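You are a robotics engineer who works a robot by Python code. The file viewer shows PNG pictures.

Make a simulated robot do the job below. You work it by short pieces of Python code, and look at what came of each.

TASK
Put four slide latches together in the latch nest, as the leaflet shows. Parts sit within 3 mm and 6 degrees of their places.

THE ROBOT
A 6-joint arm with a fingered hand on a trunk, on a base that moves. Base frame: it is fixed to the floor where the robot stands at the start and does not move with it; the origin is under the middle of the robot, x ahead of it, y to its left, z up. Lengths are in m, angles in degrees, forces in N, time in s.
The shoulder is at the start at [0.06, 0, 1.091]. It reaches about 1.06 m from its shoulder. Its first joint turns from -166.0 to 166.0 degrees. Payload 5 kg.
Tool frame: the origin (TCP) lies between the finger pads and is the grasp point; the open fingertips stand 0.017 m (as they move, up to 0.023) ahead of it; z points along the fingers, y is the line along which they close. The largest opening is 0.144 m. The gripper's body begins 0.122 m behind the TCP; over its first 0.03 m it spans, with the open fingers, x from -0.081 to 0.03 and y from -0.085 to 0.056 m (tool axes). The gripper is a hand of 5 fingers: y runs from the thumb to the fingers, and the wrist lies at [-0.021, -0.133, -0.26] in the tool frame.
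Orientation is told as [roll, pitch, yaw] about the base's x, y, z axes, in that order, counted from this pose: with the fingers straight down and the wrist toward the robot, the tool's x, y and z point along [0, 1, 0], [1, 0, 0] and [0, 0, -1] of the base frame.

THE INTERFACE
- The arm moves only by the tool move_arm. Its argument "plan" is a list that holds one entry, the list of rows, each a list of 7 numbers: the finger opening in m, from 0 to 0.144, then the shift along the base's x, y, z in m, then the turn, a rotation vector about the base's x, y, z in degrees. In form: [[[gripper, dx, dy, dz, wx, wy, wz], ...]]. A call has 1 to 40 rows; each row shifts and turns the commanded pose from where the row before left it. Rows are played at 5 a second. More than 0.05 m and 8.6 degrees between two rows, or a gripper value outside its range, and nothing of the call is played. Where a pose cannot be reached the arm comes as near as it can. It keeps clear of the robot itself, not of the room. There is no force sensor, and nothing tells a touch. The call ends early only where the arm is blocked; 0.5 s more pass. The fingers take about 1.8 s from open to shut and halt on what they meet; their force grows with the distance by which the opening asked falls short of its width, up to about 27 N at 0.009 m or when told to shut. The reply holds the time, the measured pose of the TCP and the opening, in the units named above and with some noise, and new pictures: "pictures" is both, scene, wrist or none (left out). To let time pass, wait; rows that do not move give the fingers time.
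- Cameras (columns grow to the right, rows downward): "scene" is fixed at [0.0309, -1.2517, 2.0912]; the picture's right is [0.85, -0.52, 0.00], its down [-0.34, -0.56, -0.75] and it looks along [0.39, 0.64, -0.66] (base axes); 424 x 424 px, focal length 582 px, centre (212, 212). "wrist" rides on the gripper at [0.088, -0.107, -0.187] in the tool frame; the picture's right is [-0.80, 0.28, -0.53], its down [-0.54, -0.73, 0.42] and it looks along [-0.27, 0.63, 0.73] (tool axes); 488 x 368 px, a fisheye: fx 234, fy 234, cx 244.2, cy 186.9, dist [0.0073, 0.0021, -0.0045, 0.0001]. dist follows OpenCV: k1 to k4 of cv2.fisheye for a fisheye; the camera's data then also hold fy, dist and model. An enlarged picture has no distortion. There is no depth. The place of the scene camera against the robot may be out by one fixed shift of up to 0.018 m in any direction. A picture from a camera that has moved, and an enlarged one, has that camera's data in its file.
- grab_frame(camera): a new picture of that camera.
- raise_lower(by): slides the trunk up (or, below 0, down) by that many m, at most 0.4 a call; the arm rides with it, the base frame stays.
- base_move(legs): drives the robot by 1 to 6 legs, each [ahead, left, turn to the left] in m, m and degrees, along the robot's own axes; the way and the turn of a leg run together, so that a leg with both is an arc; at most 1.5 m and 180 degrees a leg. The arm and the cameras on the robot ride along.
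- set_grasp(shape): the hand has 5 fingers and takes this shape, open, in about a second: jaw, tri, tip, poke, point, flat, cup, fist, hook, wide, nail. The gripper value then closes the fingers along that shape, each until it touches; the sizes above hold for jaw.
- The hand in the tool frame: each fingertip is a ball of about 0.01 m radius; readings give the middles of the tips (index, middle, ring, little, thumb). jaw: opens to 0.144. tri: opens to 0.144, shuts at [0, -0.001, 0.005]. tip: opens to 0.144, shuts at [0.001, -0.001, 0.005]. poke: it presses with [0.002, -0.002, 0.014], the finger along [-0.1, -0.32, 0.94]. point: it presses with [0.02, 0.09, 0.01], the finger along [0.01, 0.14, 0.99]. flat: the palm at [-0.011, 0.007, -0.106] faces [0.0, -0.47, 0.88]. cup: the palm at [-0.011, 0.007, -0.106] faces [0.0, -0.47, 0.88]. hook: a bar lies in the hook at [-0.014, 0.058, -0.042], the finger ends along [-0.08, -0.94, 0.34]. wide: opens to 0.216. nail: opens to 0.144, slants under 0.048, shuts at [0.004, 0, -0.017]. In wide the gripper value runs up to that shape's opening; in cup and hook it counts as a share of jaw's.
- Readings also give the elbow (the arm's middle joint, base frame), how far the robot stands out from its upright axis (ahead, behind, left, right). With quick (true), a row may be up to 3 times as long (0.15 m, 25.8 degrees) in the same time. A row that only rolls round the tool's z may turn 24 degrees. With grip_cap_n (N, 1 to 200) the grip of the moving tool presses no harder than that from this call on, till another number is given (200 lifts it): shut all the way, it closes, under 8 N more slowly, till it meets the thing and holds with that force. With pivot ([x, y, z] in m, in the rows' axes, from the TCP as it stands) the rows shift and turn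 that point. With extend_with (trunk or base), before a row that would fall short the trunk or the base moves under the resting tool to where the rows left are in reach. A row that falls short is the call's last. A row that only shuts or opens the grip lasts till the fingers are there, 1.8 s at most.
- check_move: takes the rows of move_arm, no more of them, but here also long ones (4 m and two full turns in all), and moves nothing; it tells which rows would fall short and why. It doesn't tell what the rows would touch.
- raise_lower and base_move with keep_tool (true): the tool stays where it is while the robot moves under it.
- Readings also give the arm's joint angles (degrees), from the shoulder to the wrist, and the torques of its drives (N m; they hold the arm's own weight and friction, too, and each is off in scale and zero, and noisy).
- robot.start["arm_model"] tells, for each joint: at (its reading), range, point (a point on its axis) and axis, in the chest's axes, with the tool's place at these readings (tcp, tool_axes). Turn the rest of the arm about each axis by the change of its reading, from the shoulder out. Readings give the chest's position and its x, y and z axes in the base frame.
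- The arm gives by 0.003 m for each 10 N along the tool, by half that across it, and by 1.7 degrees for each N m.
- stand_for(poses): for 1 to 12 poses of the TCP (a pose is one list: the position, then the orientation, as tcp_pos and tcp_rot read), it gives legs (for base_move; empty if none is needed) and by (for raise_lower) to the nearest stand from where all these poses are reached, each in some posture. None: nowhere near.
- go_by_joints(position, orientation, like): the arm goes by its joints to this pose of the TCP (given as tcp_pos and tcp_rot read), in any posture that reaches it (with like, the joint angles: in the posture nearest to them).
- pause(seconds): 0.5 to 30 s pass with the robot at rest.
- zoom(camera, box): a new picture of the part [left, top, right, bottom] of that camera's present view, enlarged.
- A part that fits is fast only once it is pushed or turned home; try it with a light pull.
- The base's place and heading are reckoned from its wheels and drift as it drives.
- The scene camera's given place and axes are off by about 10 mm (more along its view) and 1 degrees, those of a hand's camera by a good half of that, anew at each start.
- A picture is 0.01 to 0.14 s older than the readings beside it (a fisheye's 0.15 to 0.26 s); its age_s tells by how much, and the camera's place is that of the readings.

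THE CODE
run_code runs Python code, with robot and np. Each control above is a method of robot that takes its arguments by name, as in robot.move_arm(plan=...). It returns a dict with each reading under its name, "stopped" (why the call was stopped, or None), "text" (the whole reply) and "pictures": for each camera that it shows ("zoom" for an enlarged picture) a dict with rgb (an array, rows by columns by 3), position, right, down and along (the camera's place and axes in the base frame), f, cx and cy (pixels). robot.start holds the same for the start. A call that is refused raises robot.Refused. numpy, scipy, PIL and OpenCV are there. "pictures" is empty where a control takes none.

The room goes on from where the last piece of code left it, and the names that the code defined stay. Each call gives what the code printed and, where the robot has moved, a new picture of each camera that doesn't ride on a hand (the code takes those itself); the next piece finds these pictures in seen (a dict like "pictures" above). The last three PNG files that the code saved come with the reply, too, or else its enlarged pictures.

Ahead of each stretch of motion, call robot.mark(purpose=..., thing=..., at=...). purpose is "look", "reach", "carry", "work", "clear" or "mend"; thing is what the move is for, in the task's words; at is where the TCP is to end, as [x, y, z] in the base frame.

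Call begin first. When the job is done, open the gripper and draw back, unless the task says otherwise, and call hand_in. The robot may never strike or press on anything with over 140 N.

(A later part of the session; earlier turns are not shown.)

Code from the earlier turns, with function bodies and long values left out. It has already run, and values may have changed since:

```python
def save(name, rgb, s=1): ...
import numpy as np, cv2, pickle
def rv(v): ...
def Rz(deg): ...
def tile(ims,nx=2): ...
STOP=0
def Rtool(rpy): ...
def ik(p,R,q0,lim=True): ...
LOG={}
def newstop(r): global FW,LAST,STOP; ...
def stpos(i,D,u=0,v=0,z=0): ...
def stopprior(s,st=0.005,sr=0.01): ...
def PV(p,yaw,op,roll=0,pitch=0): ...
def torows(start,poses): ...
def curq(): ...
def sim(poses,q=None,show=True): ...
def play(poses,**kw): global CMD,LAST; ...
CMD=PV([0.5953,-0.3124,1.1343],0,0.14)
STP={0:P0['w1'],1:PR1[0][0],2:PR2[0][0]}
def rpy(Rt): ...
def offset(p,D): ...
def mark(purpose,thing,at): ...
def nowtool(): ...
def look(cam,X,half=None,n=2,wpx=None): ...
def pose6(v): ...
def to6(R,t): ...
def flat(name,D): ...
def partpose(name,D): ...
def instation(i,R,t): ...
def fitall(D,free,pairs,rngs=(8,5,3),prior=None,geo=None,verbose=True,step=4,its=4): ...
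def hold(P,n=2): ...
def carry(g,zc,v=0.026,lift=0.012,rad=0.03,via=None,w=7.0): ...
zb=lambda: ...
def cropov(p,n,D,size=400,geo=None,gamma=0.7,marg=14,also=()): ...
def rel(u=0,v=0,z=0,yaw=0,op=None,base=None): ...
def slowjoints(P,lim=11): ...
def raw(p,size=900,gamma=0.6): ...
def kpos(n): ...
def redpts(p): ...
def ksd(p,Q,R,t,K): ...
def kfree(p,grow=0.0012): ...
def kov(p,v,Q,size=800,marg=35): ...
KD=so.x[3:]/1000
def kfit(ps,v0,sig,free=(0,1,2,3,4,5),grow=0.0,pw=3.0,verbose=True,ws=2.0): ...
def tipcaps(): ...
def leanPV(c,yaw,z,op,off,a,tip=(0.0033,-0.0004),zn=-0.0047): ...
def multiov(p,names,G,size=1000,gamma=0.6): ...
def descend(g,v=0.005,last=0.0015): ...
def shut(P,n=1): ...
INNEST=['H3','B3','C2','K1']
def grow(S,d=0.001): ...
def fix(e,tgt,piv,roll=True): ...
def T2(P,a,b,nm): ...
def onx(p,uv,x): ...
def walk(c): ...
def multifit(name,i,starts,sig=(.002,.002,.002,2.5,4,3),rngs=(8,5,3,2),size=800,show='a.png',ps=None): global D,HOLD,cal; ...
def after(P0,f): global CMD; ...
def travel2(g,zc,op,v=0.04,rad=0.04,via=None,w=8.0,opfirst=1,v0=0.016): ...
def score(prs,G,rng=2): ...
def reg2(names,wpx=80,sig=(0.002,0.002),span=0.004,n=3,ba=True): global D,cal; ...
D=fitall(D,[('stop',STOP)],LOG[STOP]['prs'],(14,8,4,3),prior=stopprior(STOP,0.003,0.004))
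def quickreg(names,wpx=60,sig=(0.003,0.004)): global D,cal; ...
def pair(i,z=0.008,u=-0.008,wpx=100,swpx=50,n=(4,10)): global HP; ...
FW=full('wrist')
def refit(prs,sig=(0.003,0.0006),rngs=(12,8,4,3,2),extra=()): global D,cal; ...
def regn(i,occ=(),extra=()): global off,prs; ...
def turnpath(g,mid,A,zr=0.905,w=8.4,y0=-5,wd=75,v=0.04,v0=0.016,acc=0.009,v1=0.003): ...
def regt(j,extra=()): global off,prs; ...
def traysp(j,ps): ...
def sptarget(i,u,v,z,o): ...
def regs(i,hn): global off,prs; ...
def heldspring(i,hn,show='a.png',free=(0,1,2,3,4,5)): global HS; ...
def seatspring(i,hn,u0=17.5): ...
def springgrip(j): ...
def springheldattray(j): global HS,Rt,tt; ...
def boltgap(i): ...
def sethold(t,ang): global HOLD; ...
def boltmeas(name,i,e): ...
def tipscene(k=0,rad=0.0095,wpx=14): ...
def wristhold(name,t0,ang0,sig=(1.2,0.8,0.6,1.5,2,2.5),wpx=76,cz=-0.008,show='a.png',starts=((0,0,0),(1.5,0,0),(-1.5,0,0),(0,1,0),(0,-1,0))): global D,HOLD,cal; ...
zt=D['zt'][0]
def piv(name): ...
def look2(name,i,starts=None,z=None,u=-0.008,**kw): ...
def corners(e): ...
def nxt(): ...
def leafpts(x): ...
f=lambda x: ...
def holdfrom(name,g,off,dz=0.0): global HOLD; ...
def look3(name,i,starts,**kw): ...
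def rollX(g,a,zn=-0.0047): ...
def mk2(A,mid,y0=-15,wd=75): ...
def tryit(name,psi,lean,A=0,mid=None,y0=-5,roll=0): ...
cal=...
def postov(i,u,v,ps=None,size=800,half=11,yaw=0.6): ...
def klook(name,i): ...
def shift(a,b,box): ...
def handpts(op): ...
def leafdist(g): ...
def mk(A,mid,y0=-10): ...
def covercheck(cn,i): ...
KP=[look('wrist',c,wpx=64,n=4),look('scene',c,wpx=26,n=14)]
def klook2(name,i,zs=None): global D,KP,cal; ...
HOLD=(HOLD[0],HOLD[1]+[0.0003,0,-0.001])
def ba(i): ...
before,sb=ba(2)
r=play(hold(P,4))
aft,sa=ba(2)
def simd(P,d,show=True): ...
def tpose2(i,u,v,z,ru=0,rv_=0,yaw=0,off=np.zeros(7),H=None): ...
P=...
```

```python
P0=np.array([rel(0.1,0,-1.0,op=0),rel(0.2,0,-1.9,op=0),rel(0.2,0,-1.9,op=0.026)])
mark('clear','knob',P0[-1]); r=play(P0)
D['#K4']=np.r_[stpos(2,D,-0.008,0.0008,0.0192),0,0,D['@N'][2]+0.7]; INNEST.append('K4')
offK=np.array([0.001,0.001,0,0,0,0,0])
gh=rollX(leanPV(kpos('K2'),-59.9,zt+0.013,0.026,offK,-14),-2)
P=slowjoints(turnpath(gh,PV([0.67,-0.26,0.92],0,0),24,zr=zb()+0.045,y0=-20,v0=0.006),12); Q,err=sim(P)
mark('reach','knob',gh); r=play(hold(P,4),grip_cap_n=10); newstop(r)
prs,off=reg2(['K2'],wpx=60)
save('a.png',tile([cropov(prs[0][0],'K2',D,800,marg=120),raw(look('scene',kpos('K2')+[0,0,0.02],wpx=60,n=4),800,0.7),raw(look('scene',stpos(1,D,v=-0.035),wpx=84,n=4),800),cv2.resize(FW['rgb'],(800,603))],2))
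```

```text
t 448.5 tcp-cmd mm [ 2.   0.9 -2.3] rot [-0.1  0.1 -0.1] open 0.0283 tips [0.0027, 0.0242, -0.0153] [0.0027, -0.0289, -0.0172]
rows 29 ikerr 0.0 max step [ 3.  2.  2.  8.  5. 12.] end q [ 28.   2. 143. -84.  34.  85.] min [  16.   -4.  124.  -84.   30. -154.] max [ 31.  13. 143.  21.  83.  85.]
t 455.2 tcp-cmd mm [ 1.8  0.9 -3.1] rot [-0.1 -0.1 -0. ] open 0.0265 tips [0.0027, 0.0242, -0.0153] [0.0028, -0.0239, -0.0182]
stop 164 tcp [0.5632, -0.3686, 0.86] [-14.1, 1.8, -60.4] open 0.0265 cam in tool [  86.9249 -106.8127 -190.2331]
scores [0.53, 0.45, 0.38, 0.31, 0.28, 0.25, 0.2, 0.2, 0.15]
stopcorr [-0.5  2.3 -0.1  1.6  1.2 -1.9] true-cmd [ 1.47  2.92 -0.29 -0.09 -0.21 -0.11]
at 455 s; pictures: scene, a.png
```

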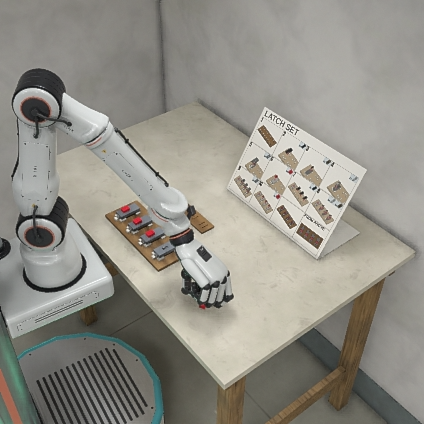

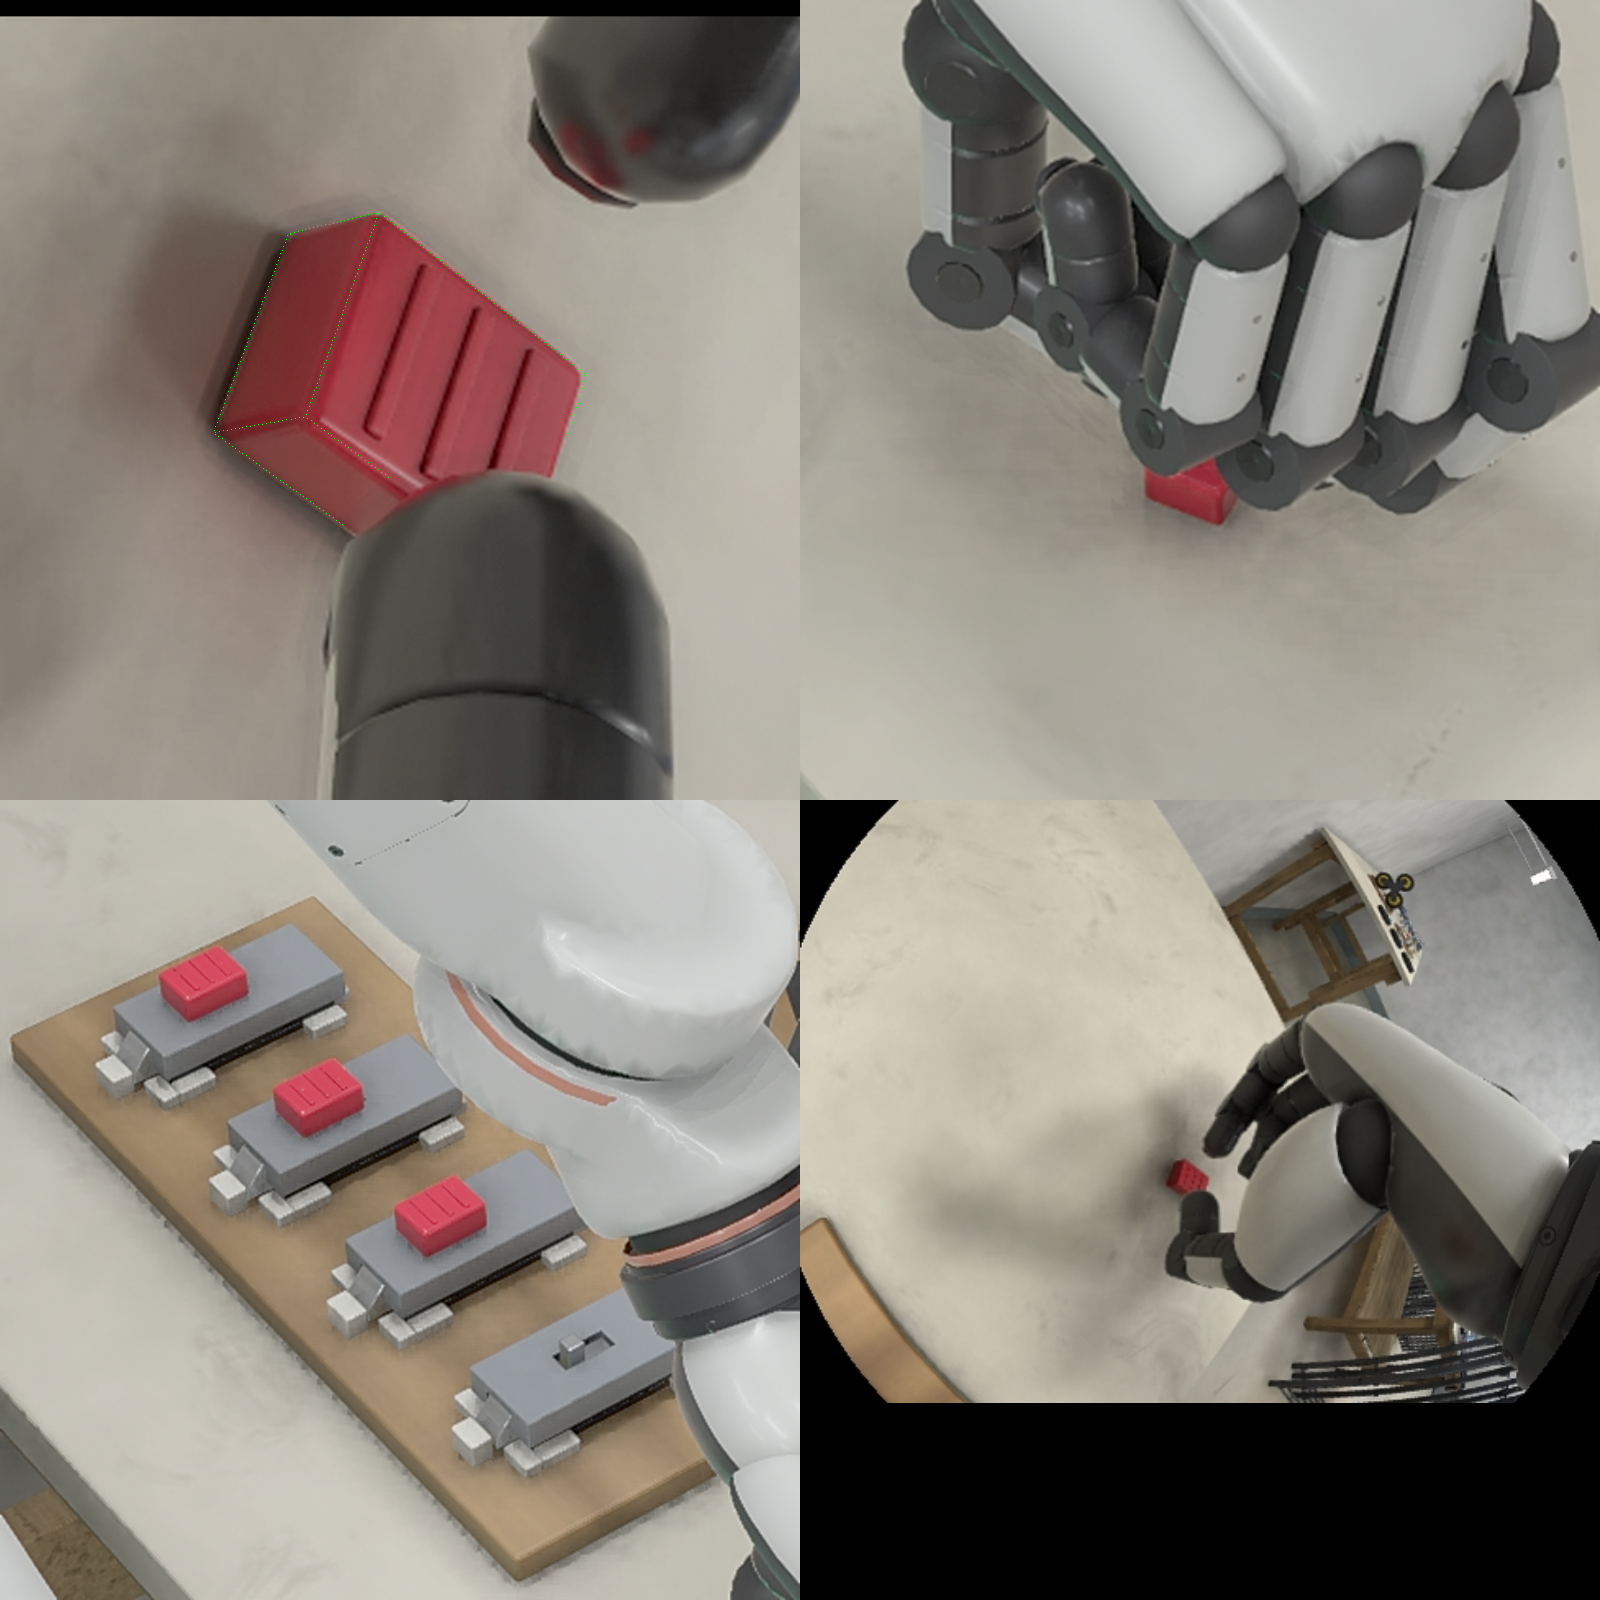

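```python
off=np.array([0.0013,0.0025,-0.0006,0,0,-0.1,0])
g=rollX(leanPV(kpos('K2'),-59.4,zt-0.0052,0.026,off,-14),-2)
Pd=shut(descend(g)); sim(Pd)
mark('reach','knob',g); r=play(Pd,grip_cap_n=10); print(LOG[STOP]['r']['joint torques'],r['joint torques'])
holdfrom('K2',g,off,0.0015)
if 0.008<r['opening']<0.019:
    h=tpose2(3,-6.4,-1.1,31,4.5,4.5,0.3,np.array([0.002,0.002,-0.0005,0,0,0,0]))
    mark('carry','knob',h)
    r=play(hold(np.array([CMD+[0,0,dz,0,0,0,0] for dz in (0.002,0.007,0.014,0.020)]),3)); newstop(r)
    D['stop',STOP]=D['stop',STOP-1].copy()
    Rt,tt=nowtool(); v0=to6(Rt@HOLD[0],tt+Rt@HOLD[1]); p=look('wrist',v0[:3]+[0,0,0.004],wpx=64,n=4); p['caps']=tipcaps()
    v,Qs=kfit([p],v0,(1.5,1.0,1.5,3,4,4)); Rp,tp=pose6(v); HOLD=(Rt.T@Rp,Rt.T@(tp-tt)); print(np.round(HOLD[1]*1000,1),np.round(to6(Rtool([0,0,90])@HOLD[0],HOLD[1])[3:],1))
    save('a.png',kov(p,v,Qs[0],800,60))
```

```text
rows 6 ikerr 0.0 max step [1. 1. 0. 1. 1. 2.] end q [ 29.   5. 144. -90.  32.  92.] min [ 28.   3. 144. -90.  32.  86.] max [ 29.   5. 144. -84.  34.  92.]
t 458.0 tcp-cmd mm [2.9 0.4 0. ] rot [ 0.  -0.1 -0.2] open 0.0159 tips [0.0049, 0.0162, -0.0168] [0.0025, -0.0181, -0.0199]
[0.98, -15.92, -0.01, -12.37, -0.99, 0.71, -0.03] [0.49, -13.89, 0.04, -8.84, -0.37, 0.4, -0.13]
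in tool [ 3.5 -0.4 -3.7]
t 459.5 tcp-cmd mm [ 1.8 -0.4 -1.4] rot [ 0.  -0.  -0.1] open 0.0137 tips [0.0036, 0.0162, -0.0161] [0.003, -0.0196, -0.0183]
stop 165 tcp [0.5629, -0.3714, 0.8641] [-14.0, 1.9, -59.9] open 0.0137 cam in tool [  89.4733 -107.435  -187.6456]
[(130, 0.12)] dil [-0.03] sd [0.21 0.48 0.49 0.85 0.87 0.49] cost 9
[ 4.5  0.1 -3.4] [ -2.7 -13.6 179.8]
at 460 s; pictures: scene, a.png
```

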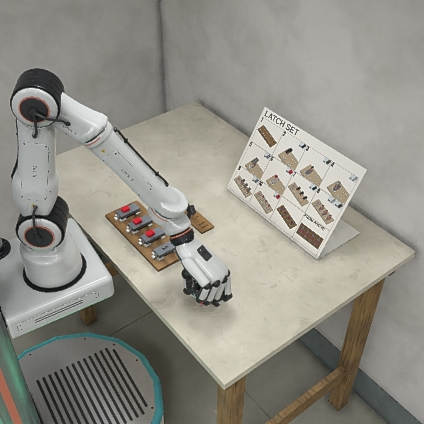

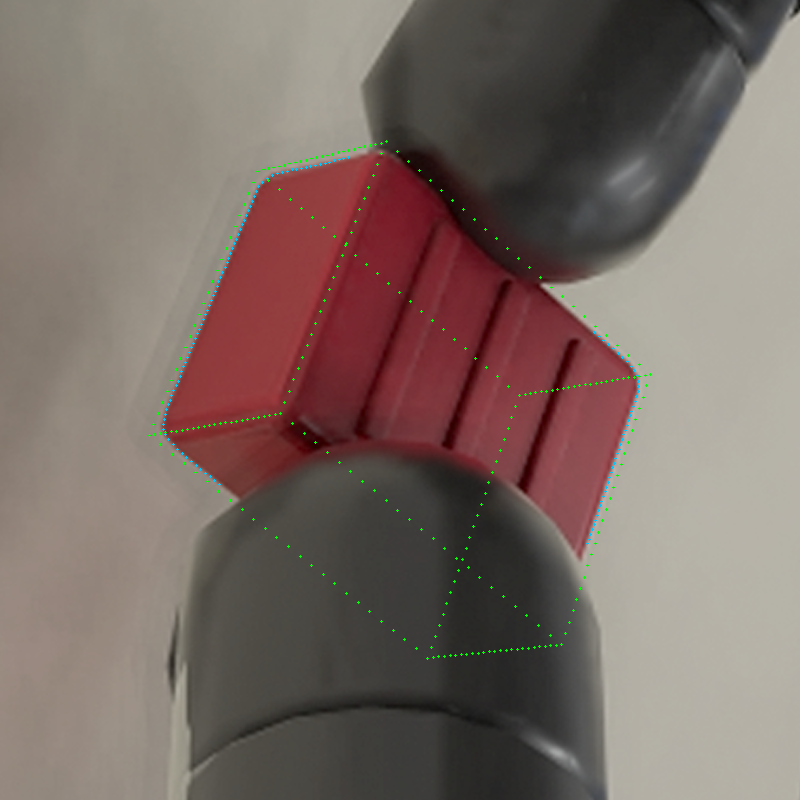

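```python
def tpose3(i,u,v,z,ru=0,rv_=0,yaw=0,off=np.zeros(7)):
    Rp=Rz(D['@N'][2])@Rz(yaw)@rv(np.radians([ru,rv_,0])); Rt=Rp@HOLD[0].T; e=rpy(Rt); e[2]=-84+(e[2]+84+180)%360-180
    return np.r_[stpos(i,D,u/1000,v/1000,z/1000)-Rt@HOLD[1],e,0]-off
HOLD=(HOLD[0],np.array([0.0048,-0.0003,-0.0041])); HK=(HOLD[0].copy(),HOLD[1].copy())
h=tpose3(3,-6.4,-1.1,31.5,4.5,4.5,0.4,np.array([0.002,0.002,-0.0008,0,0,0,0])); print(np.round(h,4))
assert abs(h[5]+84)<3
P=carry(h,zb()+0.038,v=0.028,rad=0.02); P[:,6]=0; P=slowjoints(P,11); Q,err=sim(P)
mark('carry','knob',h); r=play(hold(P,4)); newstop(r)
pw=look('wrist',stpos(3,D,u=0.005,v=0,z=0.012),wpx=170,n=4)
save('a.png',tile([raw(pw,900,0.6),raw(look('scene',stpos(3,D,u=-0.005,z=0.02),wpx=50,n=6),900,0.6)],2)); save('b.png',FW['rgb'],2)
```

```text
[  0.5594  -0.1481   0.8903 -18.1947   7.1722 -84.1337   0.    ]
rows 15 ikerr 0.0 max step [5. 2. 1. 4. 6. 5.] end q [ -8.   3. 136. -54.  74.  85.] min [ -8.  -4. 136. -84.  33.  73.] max [ 29.   3. 144. -54.  75.  85.]
t 463.4 tcp-cmd mm [ 1.8 -0.3 -1.6] rot [0.1 0.1 0. ] open 0.0125 tips [0.0052, 0.016, -0.0162] [0.0028, -0.0183, -0.0172]
stop 166 tcp [0.5612, -0.1484, 0.8887] [-18.1, 7.3, -84.1] open 0.0125 cam in tool [  89.0671 -108.8304 -186.8012]
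at 463 s; pictures: scene, a.png, b.png
```

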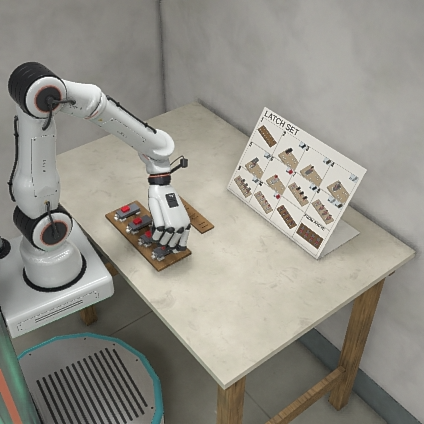

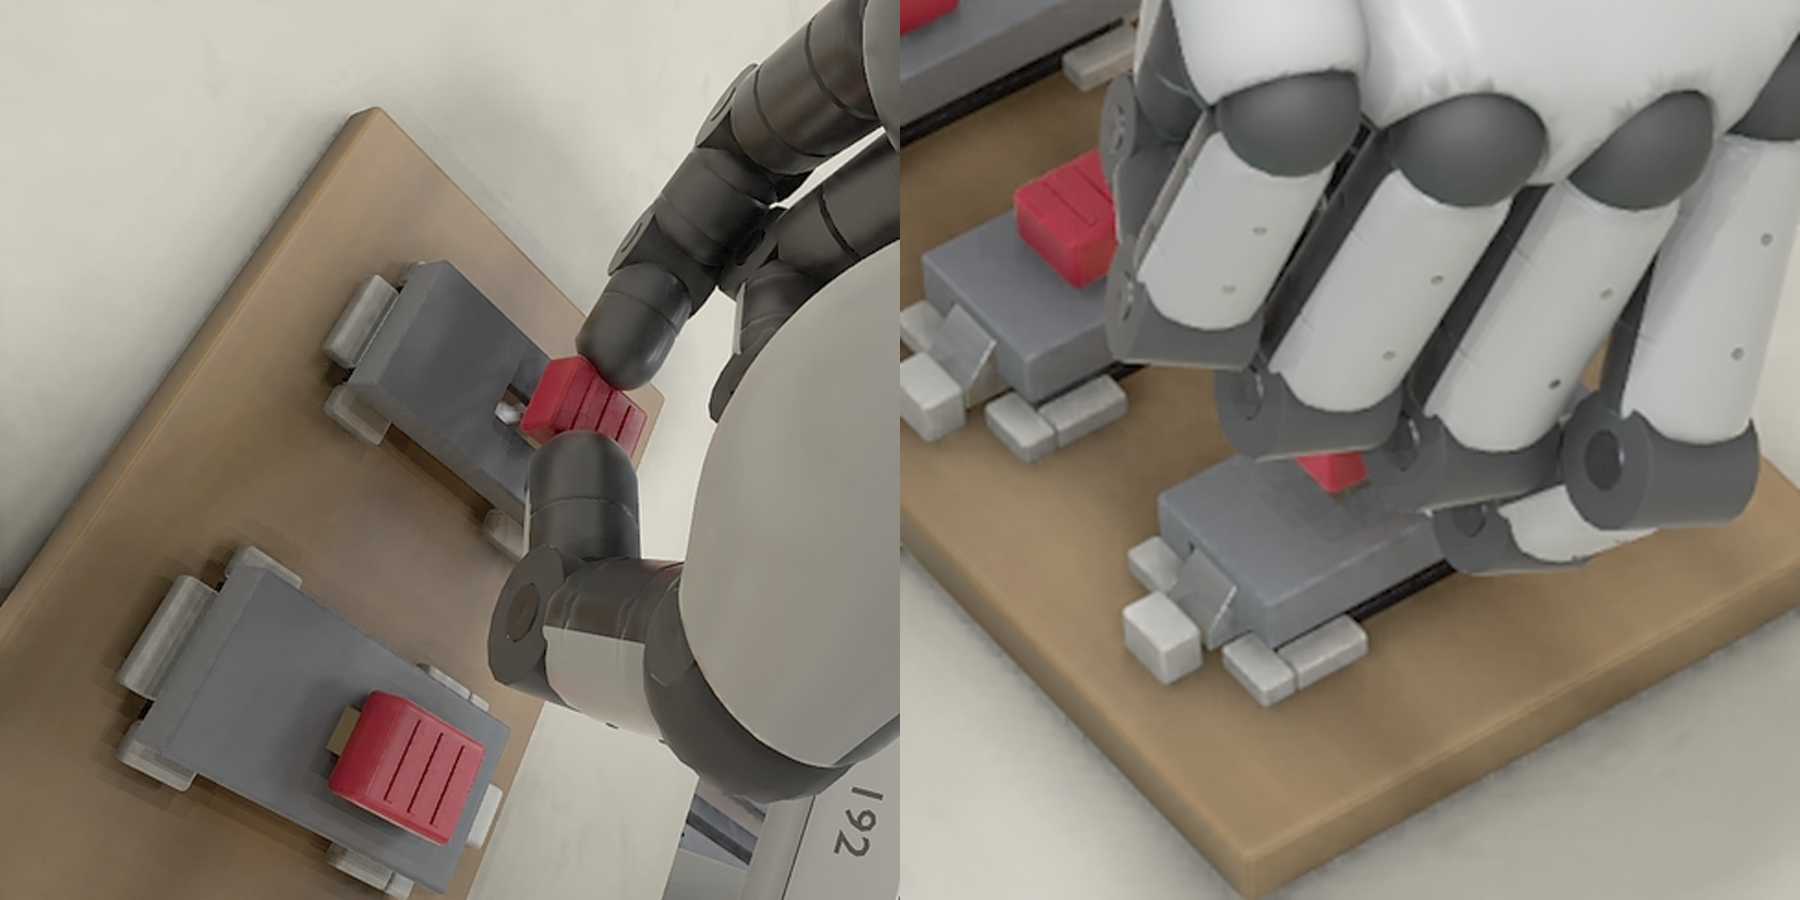

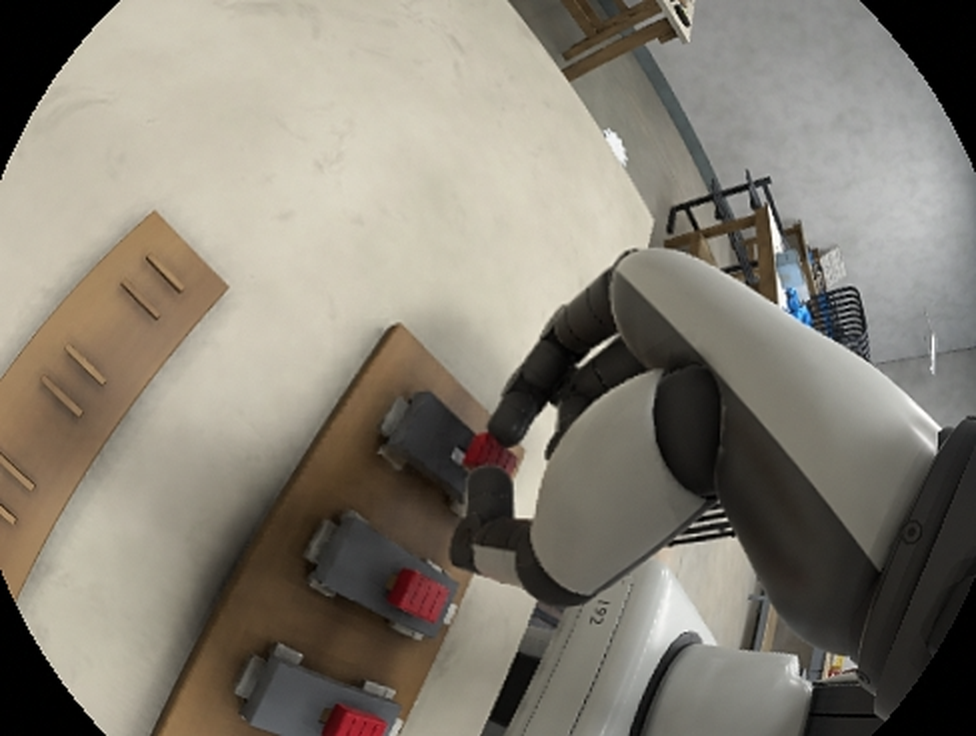

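```python
def regb(name,ims=None):
    global off,prs,D,cal
    Rt,tt=nowtool() if ('stop',STOP) in D else (None,None)
    D['stop',STOP]=D.get(('stop',STOP-1),np.zeros(6))*0; Rt,tt=nowtool(); D['#'+name]=to6(Rt@HOLD[0],tt+Rt@HOLD[1])
    SS=grow([s for o in list(INNEST)+[name] for s in flat(o,D)[1]]); prs=[]
    for j,u,v,w in ((3,36,0,62),(2,36,0,70),(1,36,0,70),(3,50,-35,70),(2,-28,0,62)):
        p=look('wrist',stpos(j,D,u/1000,v/1000,0.003),wpx=w,n=3); p['occ']=SS; prs.append((p,'N'))
    p=look('wrist',stpos(3,D,0.012,0,0.014),wpx=80,n=4); p['occ']=grow([s for s in flat(name,D)[1]]); prs.append((p,'C4'))
    STP[STOP]=prs[0][0]; LOG[STOP]['prs']=prs; LOG[STOP]['cmd']=CMD.copy()
    off=refit(prs,sig=(0.003,0.0003))
    G=fitall(dict(D,**{'#C4':D['#C4'].copy()}) if False else dict(D),[('#C4',[0,1,5])],[prs[-1]],(5,3,2),step=3); print('cover by wrist',np.round(instation(3,*partpose('C4',G)),2),'by scene',np.round(instation(3,*partpose('C4',D)),2))
    return prs
c4=D['#C4'].copy(); prs=regb('K2'); D['#C4']=c4
save('a.png',tile([multiov(p,[n],D,600,0.55) for p,n in prs],3))
```

```text
score 0.51 stopcorr [ 0.6 -1.5 -1.3  2.7  7.6 -3. ] true-cmd [ 1.97  0.28 -2.56 -0.34  0.02 -0.18]
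C4/w:201/406:0.14
cover by wrist [-0.54 -0.45  8.1   0.    0.   -0.09] by scene [0.21 0.13 8.1  0.   0.   0.47]
at 463 s; pictures: a.png
```

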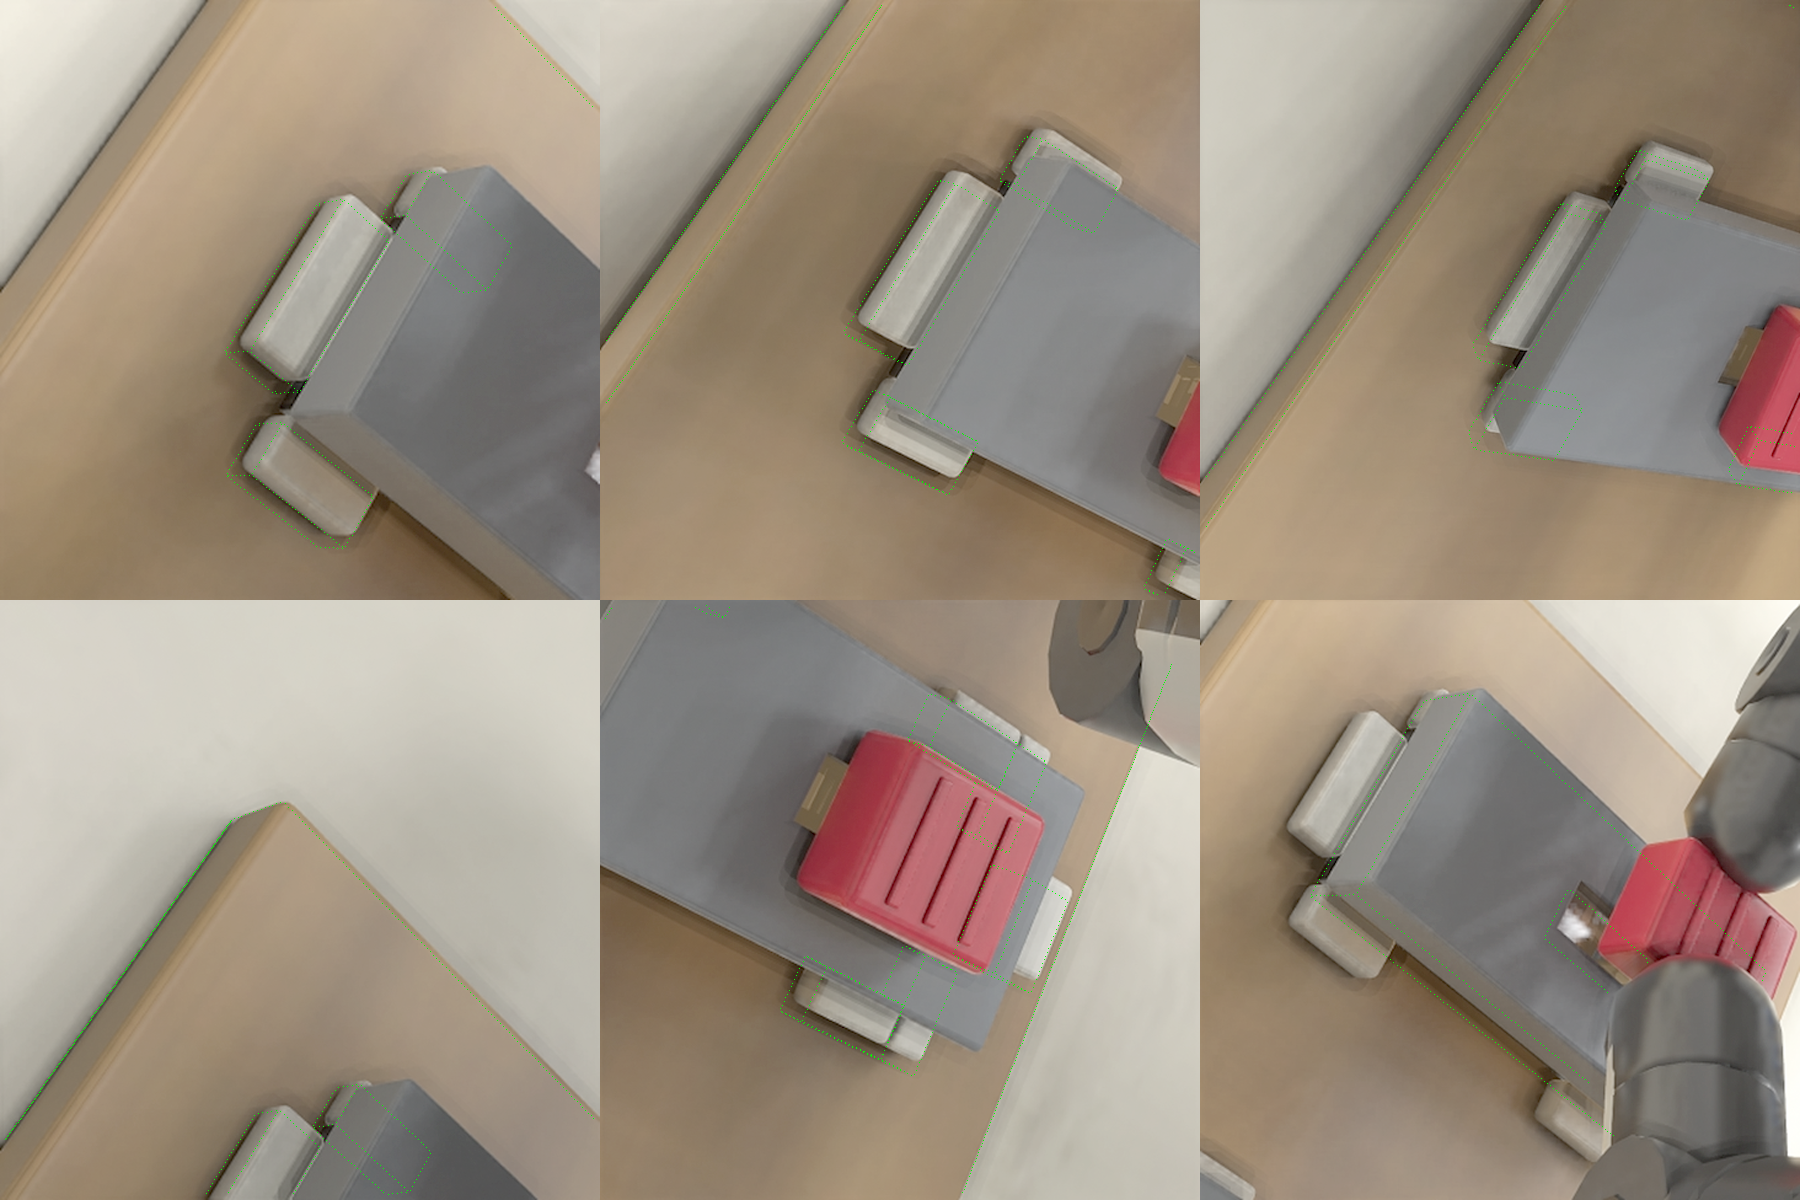

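```python
def regb(name,show=True):
    global off,prs,D,cal
    D['stop',STOP]=np.zeros(6); Rt,tt=nowtool(); D['#'+name]=to6(Rt@HOLD[0],tt+Rt@HOLD[1]); prs=[]
    for j,cn,kn,w in ((3,'C4',name,80),(1,'C3','K3',110)):
        p=look('wrist',stpos(j,D,0.010,0,0.014),wpx=w,n=4); p['occ']=grow([s for s in flat(kn,D)[1]]); prs.append((p,cn))
    STP[STOP]=prs[0][0]; LOG[STOP]['prs']=prs; LOG[STOP]['cmd']=CMD.copy(); out=[]
    for dx in (-0.002,0,0.002):
        for dy in (-0.003,-0.0015,0,0.0015,0.003):
            G=dict(D); G['stop',STOP]=np.array([dx,dy,0,0,0,0.]); pr=stopprior(STOP,0.002,0.0005)
            G=fitall(G,[(('stop',STOP),[0,1])],prs,(8,5),prior=pr,verbose=False); G=fitall(G,[('stop',STOP)],prs,(4,3,2),prior=pr,verbose=False); out.append((score(prs,G),G['stop',STOP].copy()))
    out.sort(key=lambda a:-a[0]); D['stop',STOP]=out[0][1]; cal=D; off=offset(STP[STOP],D)
    print([round(a[0],2) for a in out[:6]],'stopcorr',np.round(D['stop',STOP]*1000,1),'true-cmd',np.round(off[:6]*[1000,1000,1000,1,1,1],2))
    if show: save('a.png',tile([multiov(p,[n],D,850,0.55) for p,n in prs],2))
regb('K2')
```

```text
[0.54, 0.54, 0.53, 0.53, 0.48, 0.37] stopcorr [-0.   2.  -0.3  1.4  1.1  2.9] true-cmd [ 3.08  2.75 -2.33  0.02 -0.09  0.2 ]
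at 463 s; pictures: a.png
```

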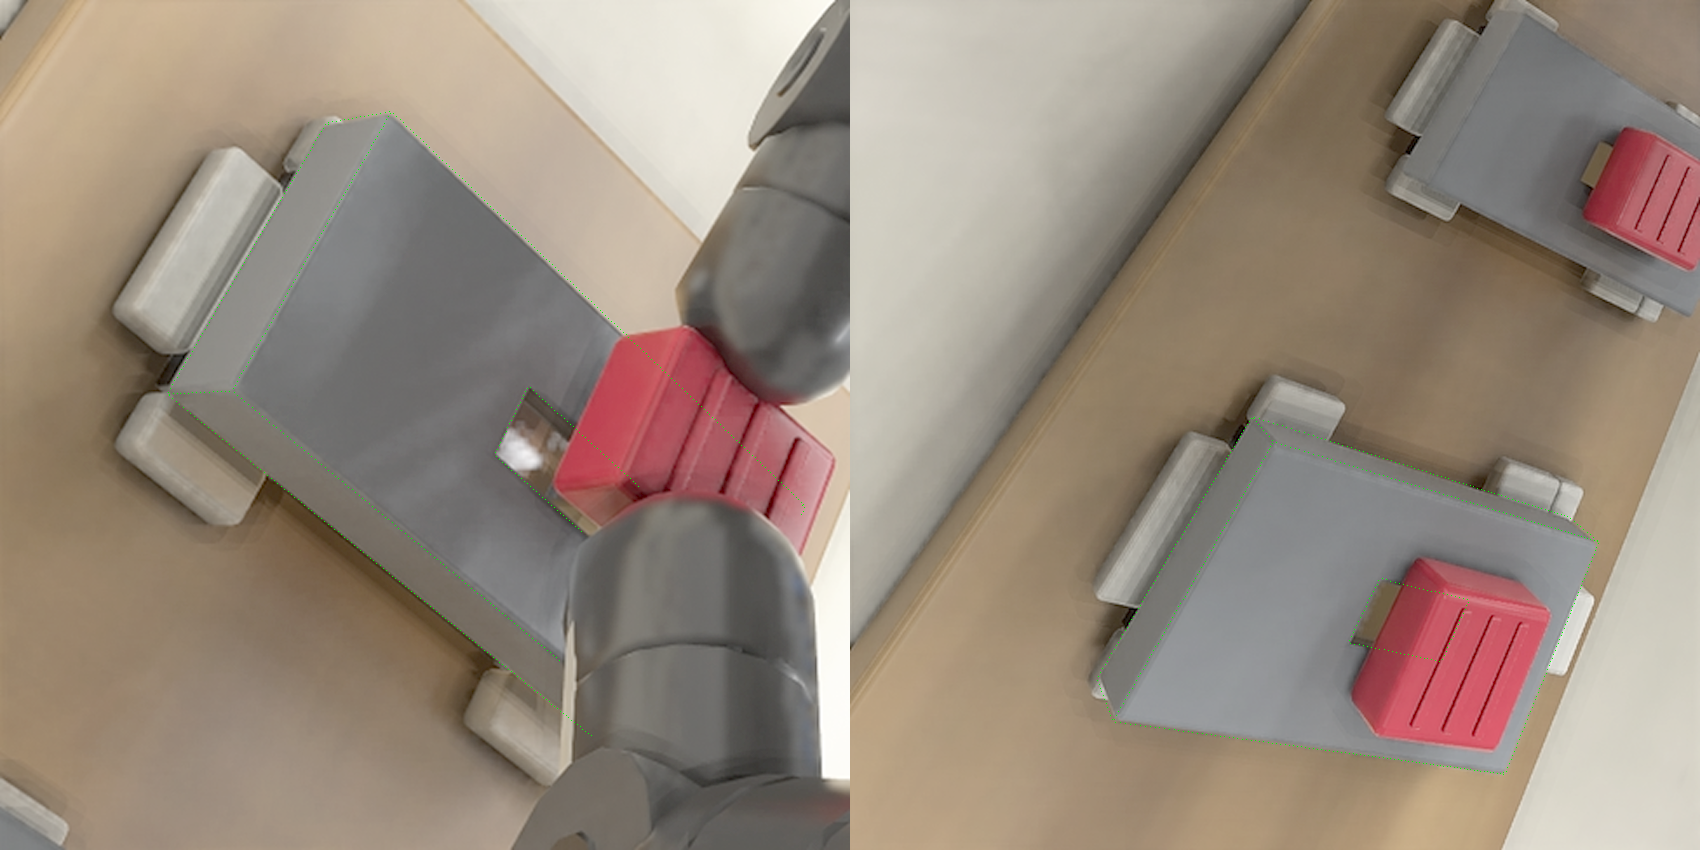

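```python
def klook3(name,i=3):
    global D,cal,KP
    Rt,tt=nowtool(); v0=to6(Rt@HOLD[0],tt+Rt@HOLD[1]); print('expected',np.round(instation(i,*pose6(v0)),2)); c=v0[:3]+[0,0,0.004]
    p=look('wrist',c,wpx=64,n=4); p['caps']=tipcaps(); v,Q=kfit([p],v0,(3,3,3,2,2,2),free=(0,1,3,4,5),verbose=False); e=instation(i,*pose6(v)); print('wrist at expected z',np.round(e,2)); D['#'+name]=v; cal=D
    ps=look('scene',c+Rz(6)@np.array([-0.008,-0.005,-0.003]),wpx=22,n=16); KP=[p,ps]
    save('b.png',tile([kov(p,v,Q[0],800,90),kov(ps,v,np.zeros((0,2)),800,20)],2)); return e
e=klook3('K2'); postov(3,-7.4,-0.1)
```

```text
expected [-5.24 -0.45 29.98  4.41  4.48  0.59]
wrist at expected z [-4.39 -0.04 29.98  3.37  4.44 -0.85]
at 463 s; pictures: b.png, a.png
```

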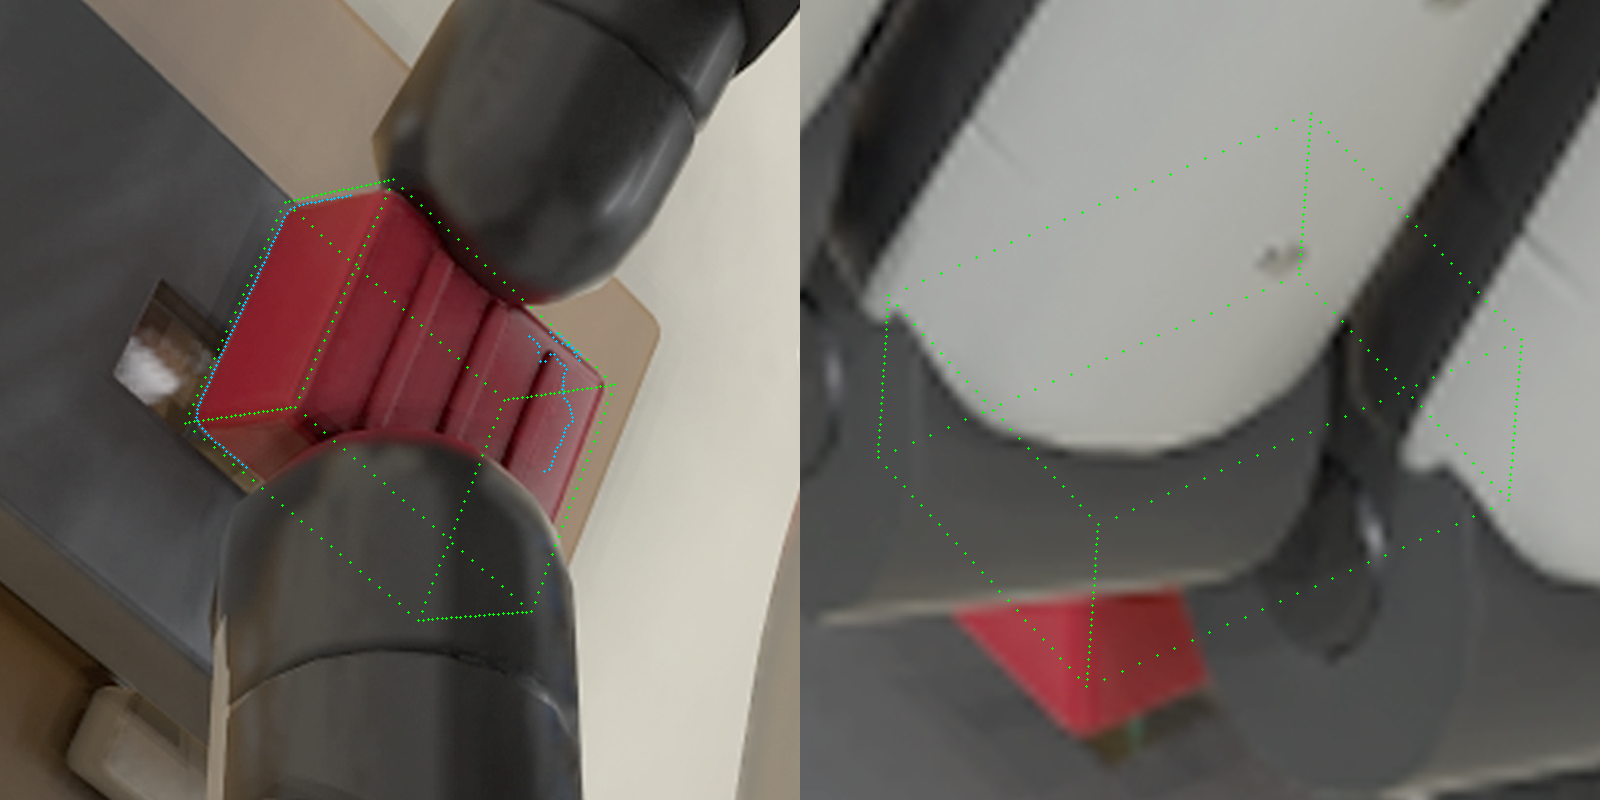

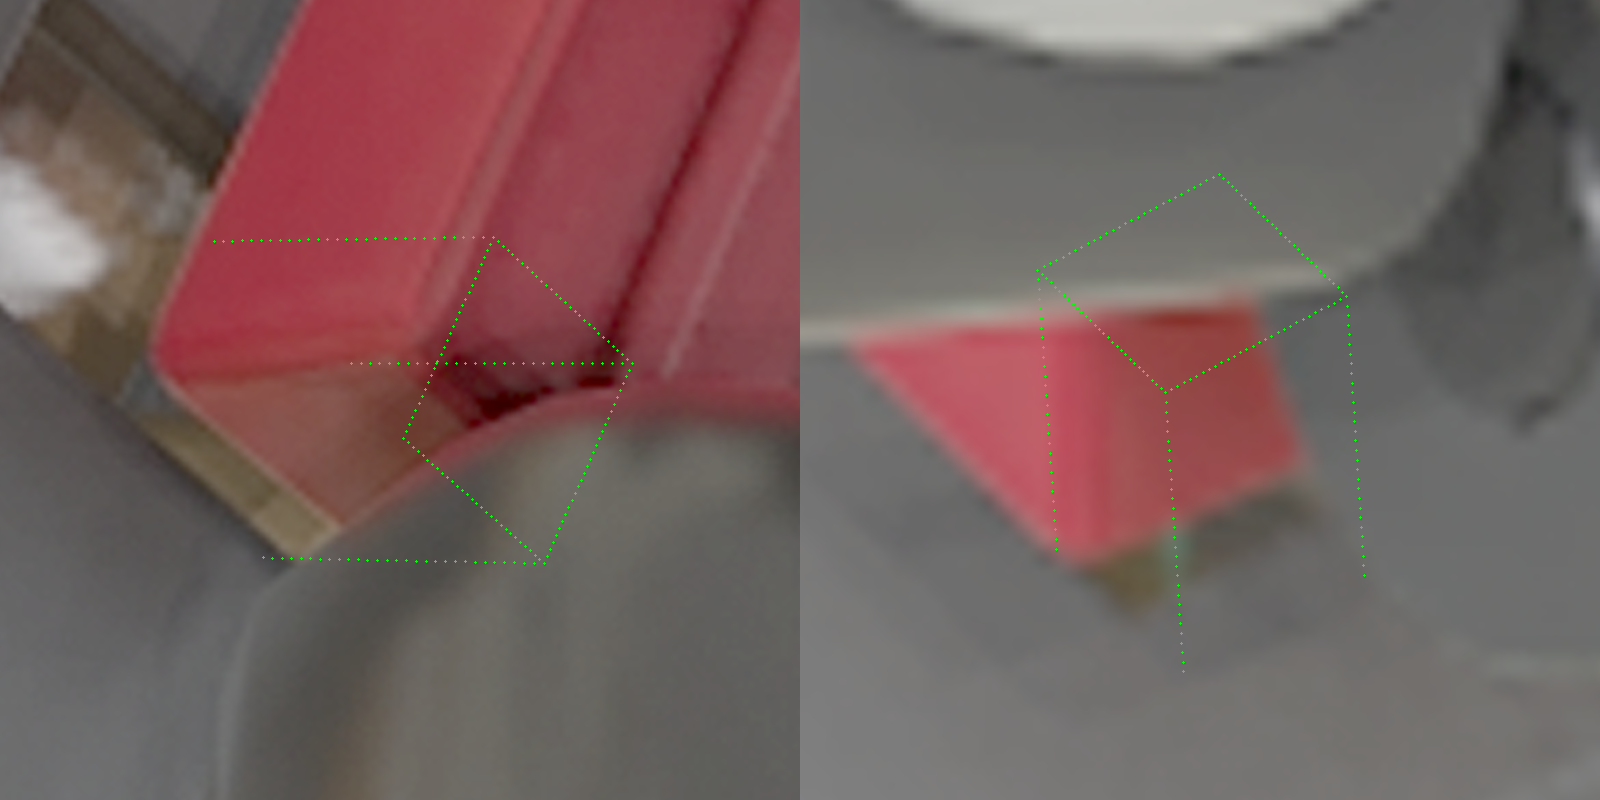

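```python
_kfree0=kfree
def kfree(p,grow=0.0012): return p['Q'] if 'Q' in p else _kfree0(p,grow)
def outline(p,v,lim,keep=None):
    p.pop('Q',None); Q=_kfree0(p,0.0); R,t=pose6(v); d=ksd(p,Q,R,t,KD); ok=np.abs(d)<lim
    if keep is not None: ok&=keep(Q)
    p['Q']=Q[ok]; return p['Q']
def lowerhull(p):
    """outline points of the red patch whose outward normal points down in the picture"""
    Q,N=redpts(p); return Q[N[:,1]>0.45]
def klook4(name,i=3,dz=0.0):
    global D,cal,KP
    Rt,tt=nowtool(); v0=to6(Rt@HOLD[0],tt+Rt@HOLD[1]); print('expected',np.round(instation(i,*pose6(v0)),2)); c=v0[:3]+[0,0,0.004]
    p=look('wrist',c,wpx=64,n=4); p['caps']=tipcaps(); outline(p,v0,7)
    ps=look('scene',c+Rz(6)@np.array([-0.008,-0.005,-0.003]),wpx=22,n=16); ps['caps']=[]; ps['Q']=lowerhull(ps); KP=[p,ps]
    v,Q=kfit([p],v0,(3,3,3,1,1,1),free=(0,1,3,4,5),verbose=True); print('wrist at expected z',np.round(instation(i,*pose6(v)),2))
    Qs=[Q[0],ps['Q']]
    if len(ps['Q'])>12:
        v,Qs=kfit(KP,v,(3,3,3,1,1,1)); print('both',np.round(instation(i,*pose6(v)),2),'in tool',np.round(Rt.T@(v[:3]-tt)*1000,1))
    D['#'+name]=v; cal=D
    save('b.png',tile([kov(p,v,Qs[0],800,90),kov(ps,v,Qs[1],800,20)],2)); return instation(i,*pose6(v))
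e=klook4('K2')
```

```text
expected [-5.24 -0.45 29.98  4.41  4.48  0.59]
[(96, 0.53)] dil [-0.05] sd [0.11 0.08 0.57 0.58 0.45] cost 22
wrist at expected z [-4.45 -0.1  29.98  3.8   4.6  -0.28]
[(96, 0.34), (31, 0.26)] dil [0.45 0.1 ] sd [0.1  0.1  0.09 0.53 0.54 0.28] cost 31
both [-6.18 -1.3  27.86  3.14  4.94 -0.5 ] in tool [ 4.5  0.8 -1.9]
at 463 s; pictures: b.png
```

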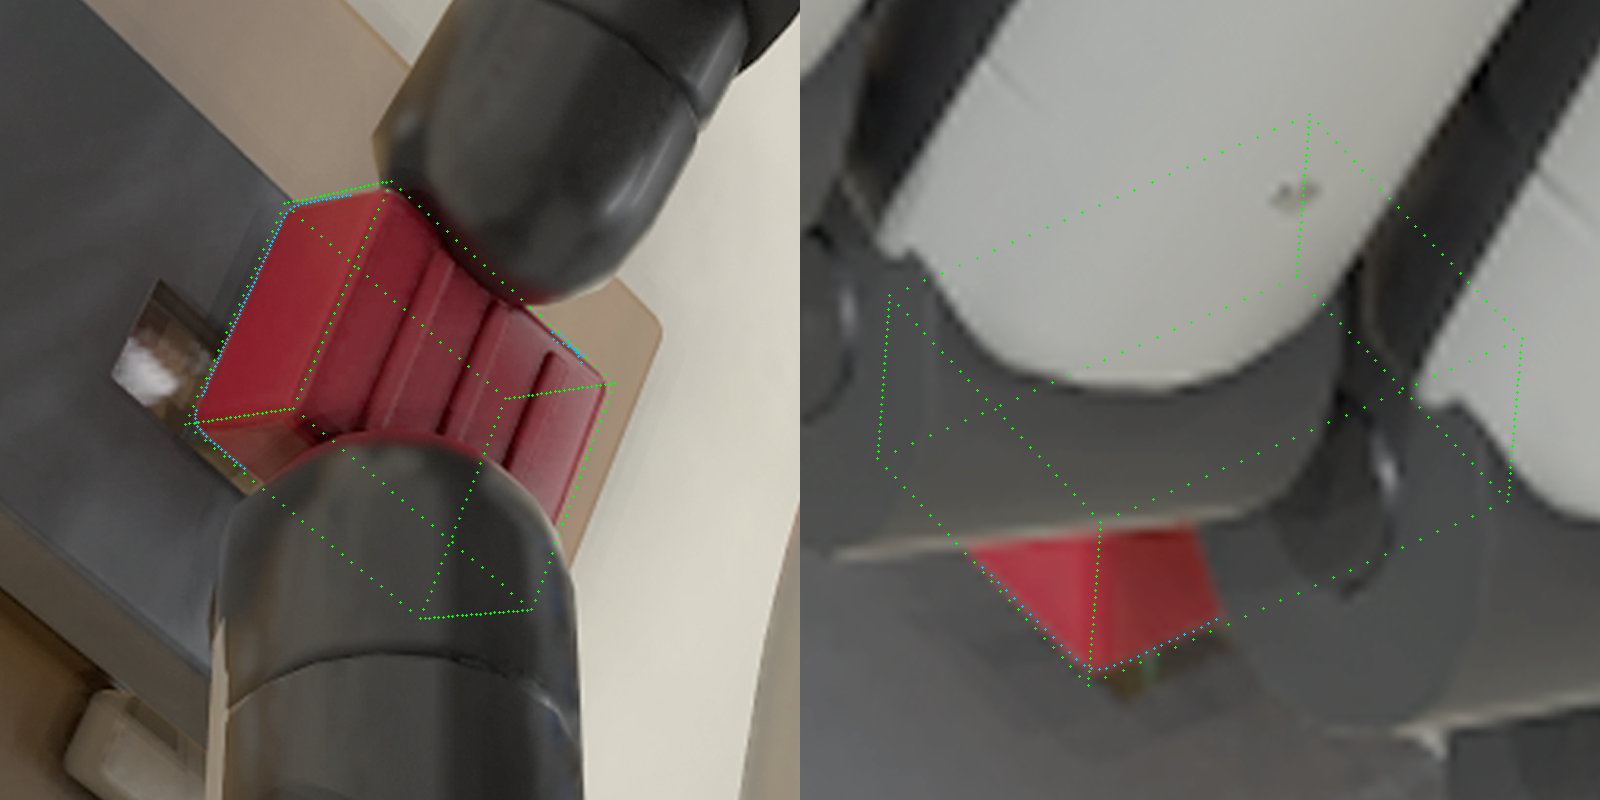

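```python
Rt,tt=nowtool(); Rp,tp=partpose('K2',D); HOLD=(Rt.T@Rp,Rt.T@(tp-tt)); pv=piv('K2')
W=[fix(e,t,pv) for t in [(-6.3,-1.2,26.6,3.7,4.9,0.1),(-6.35,-1.15,25.6,4.0,4.8,0.3),(-6.35,-1.15,24.9,4.0,4.8,0.3)]]
P=np.array(W); P[:,6]=0; mark('carry','knob',P[-1]); r=play(hold(P,4)); newstop(r); print([LOG[s]['r']['joint torques'] for s in (STOP-1,STOP)])
regb('K2',show=False); e=klook4('K2')
```

```text
t 464.9 tcp-cmd mm [ 2.9  1.2 -1.9] rot [-0.3 -0.1 -0.2] open 0.0125 tips [0.0052, 0.016, -0.0162] [0.0028, -0.0183, -0.0172]
stop 167 tcp [0.5621, -0.1469, 0.8855] [-18.3, 7.9, -83.5] open 0.0125 cam in tool [  86.4241 -107.7037 -186.9129]
[[0.8, -15.18, -0.16, -10.97, -1.42, 0.9, 0.01], [0.81, -15.27, -0.17, -11.19, -1.44, 0.9, 0.0]]
[0.52, 0.51, 0.5, 0.5, 0.5, 0.37] stopcorr [ 1.   1.5 -0.3  0.3  0.2  2.2] true-cmd [ 2.77  3.05 -2.33 -0.22 -0.2  -0.19]
expected [-6.63 -0.85 24.88  3.89  5.04 -0.03]
[(104, 0.36)] dil [0.38] sd [0.1  0.08 0.56 0.58 0.43] cost 23
wrist at expected z [-6.69 -0.93 24.88  3.49  5.34  0.14]
[(104, 0.27), (30, 0.22)] dil [0.37 0.05] sd [0.09 0.09 0.09 0.52 0.54 0.27] cost 25
both [-6.65 -0.91 24.98  3.08  5.55  0.27] in tool [ 4.5  0.9 -2. ]
at 465 s; pictures: scene, b.png
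```

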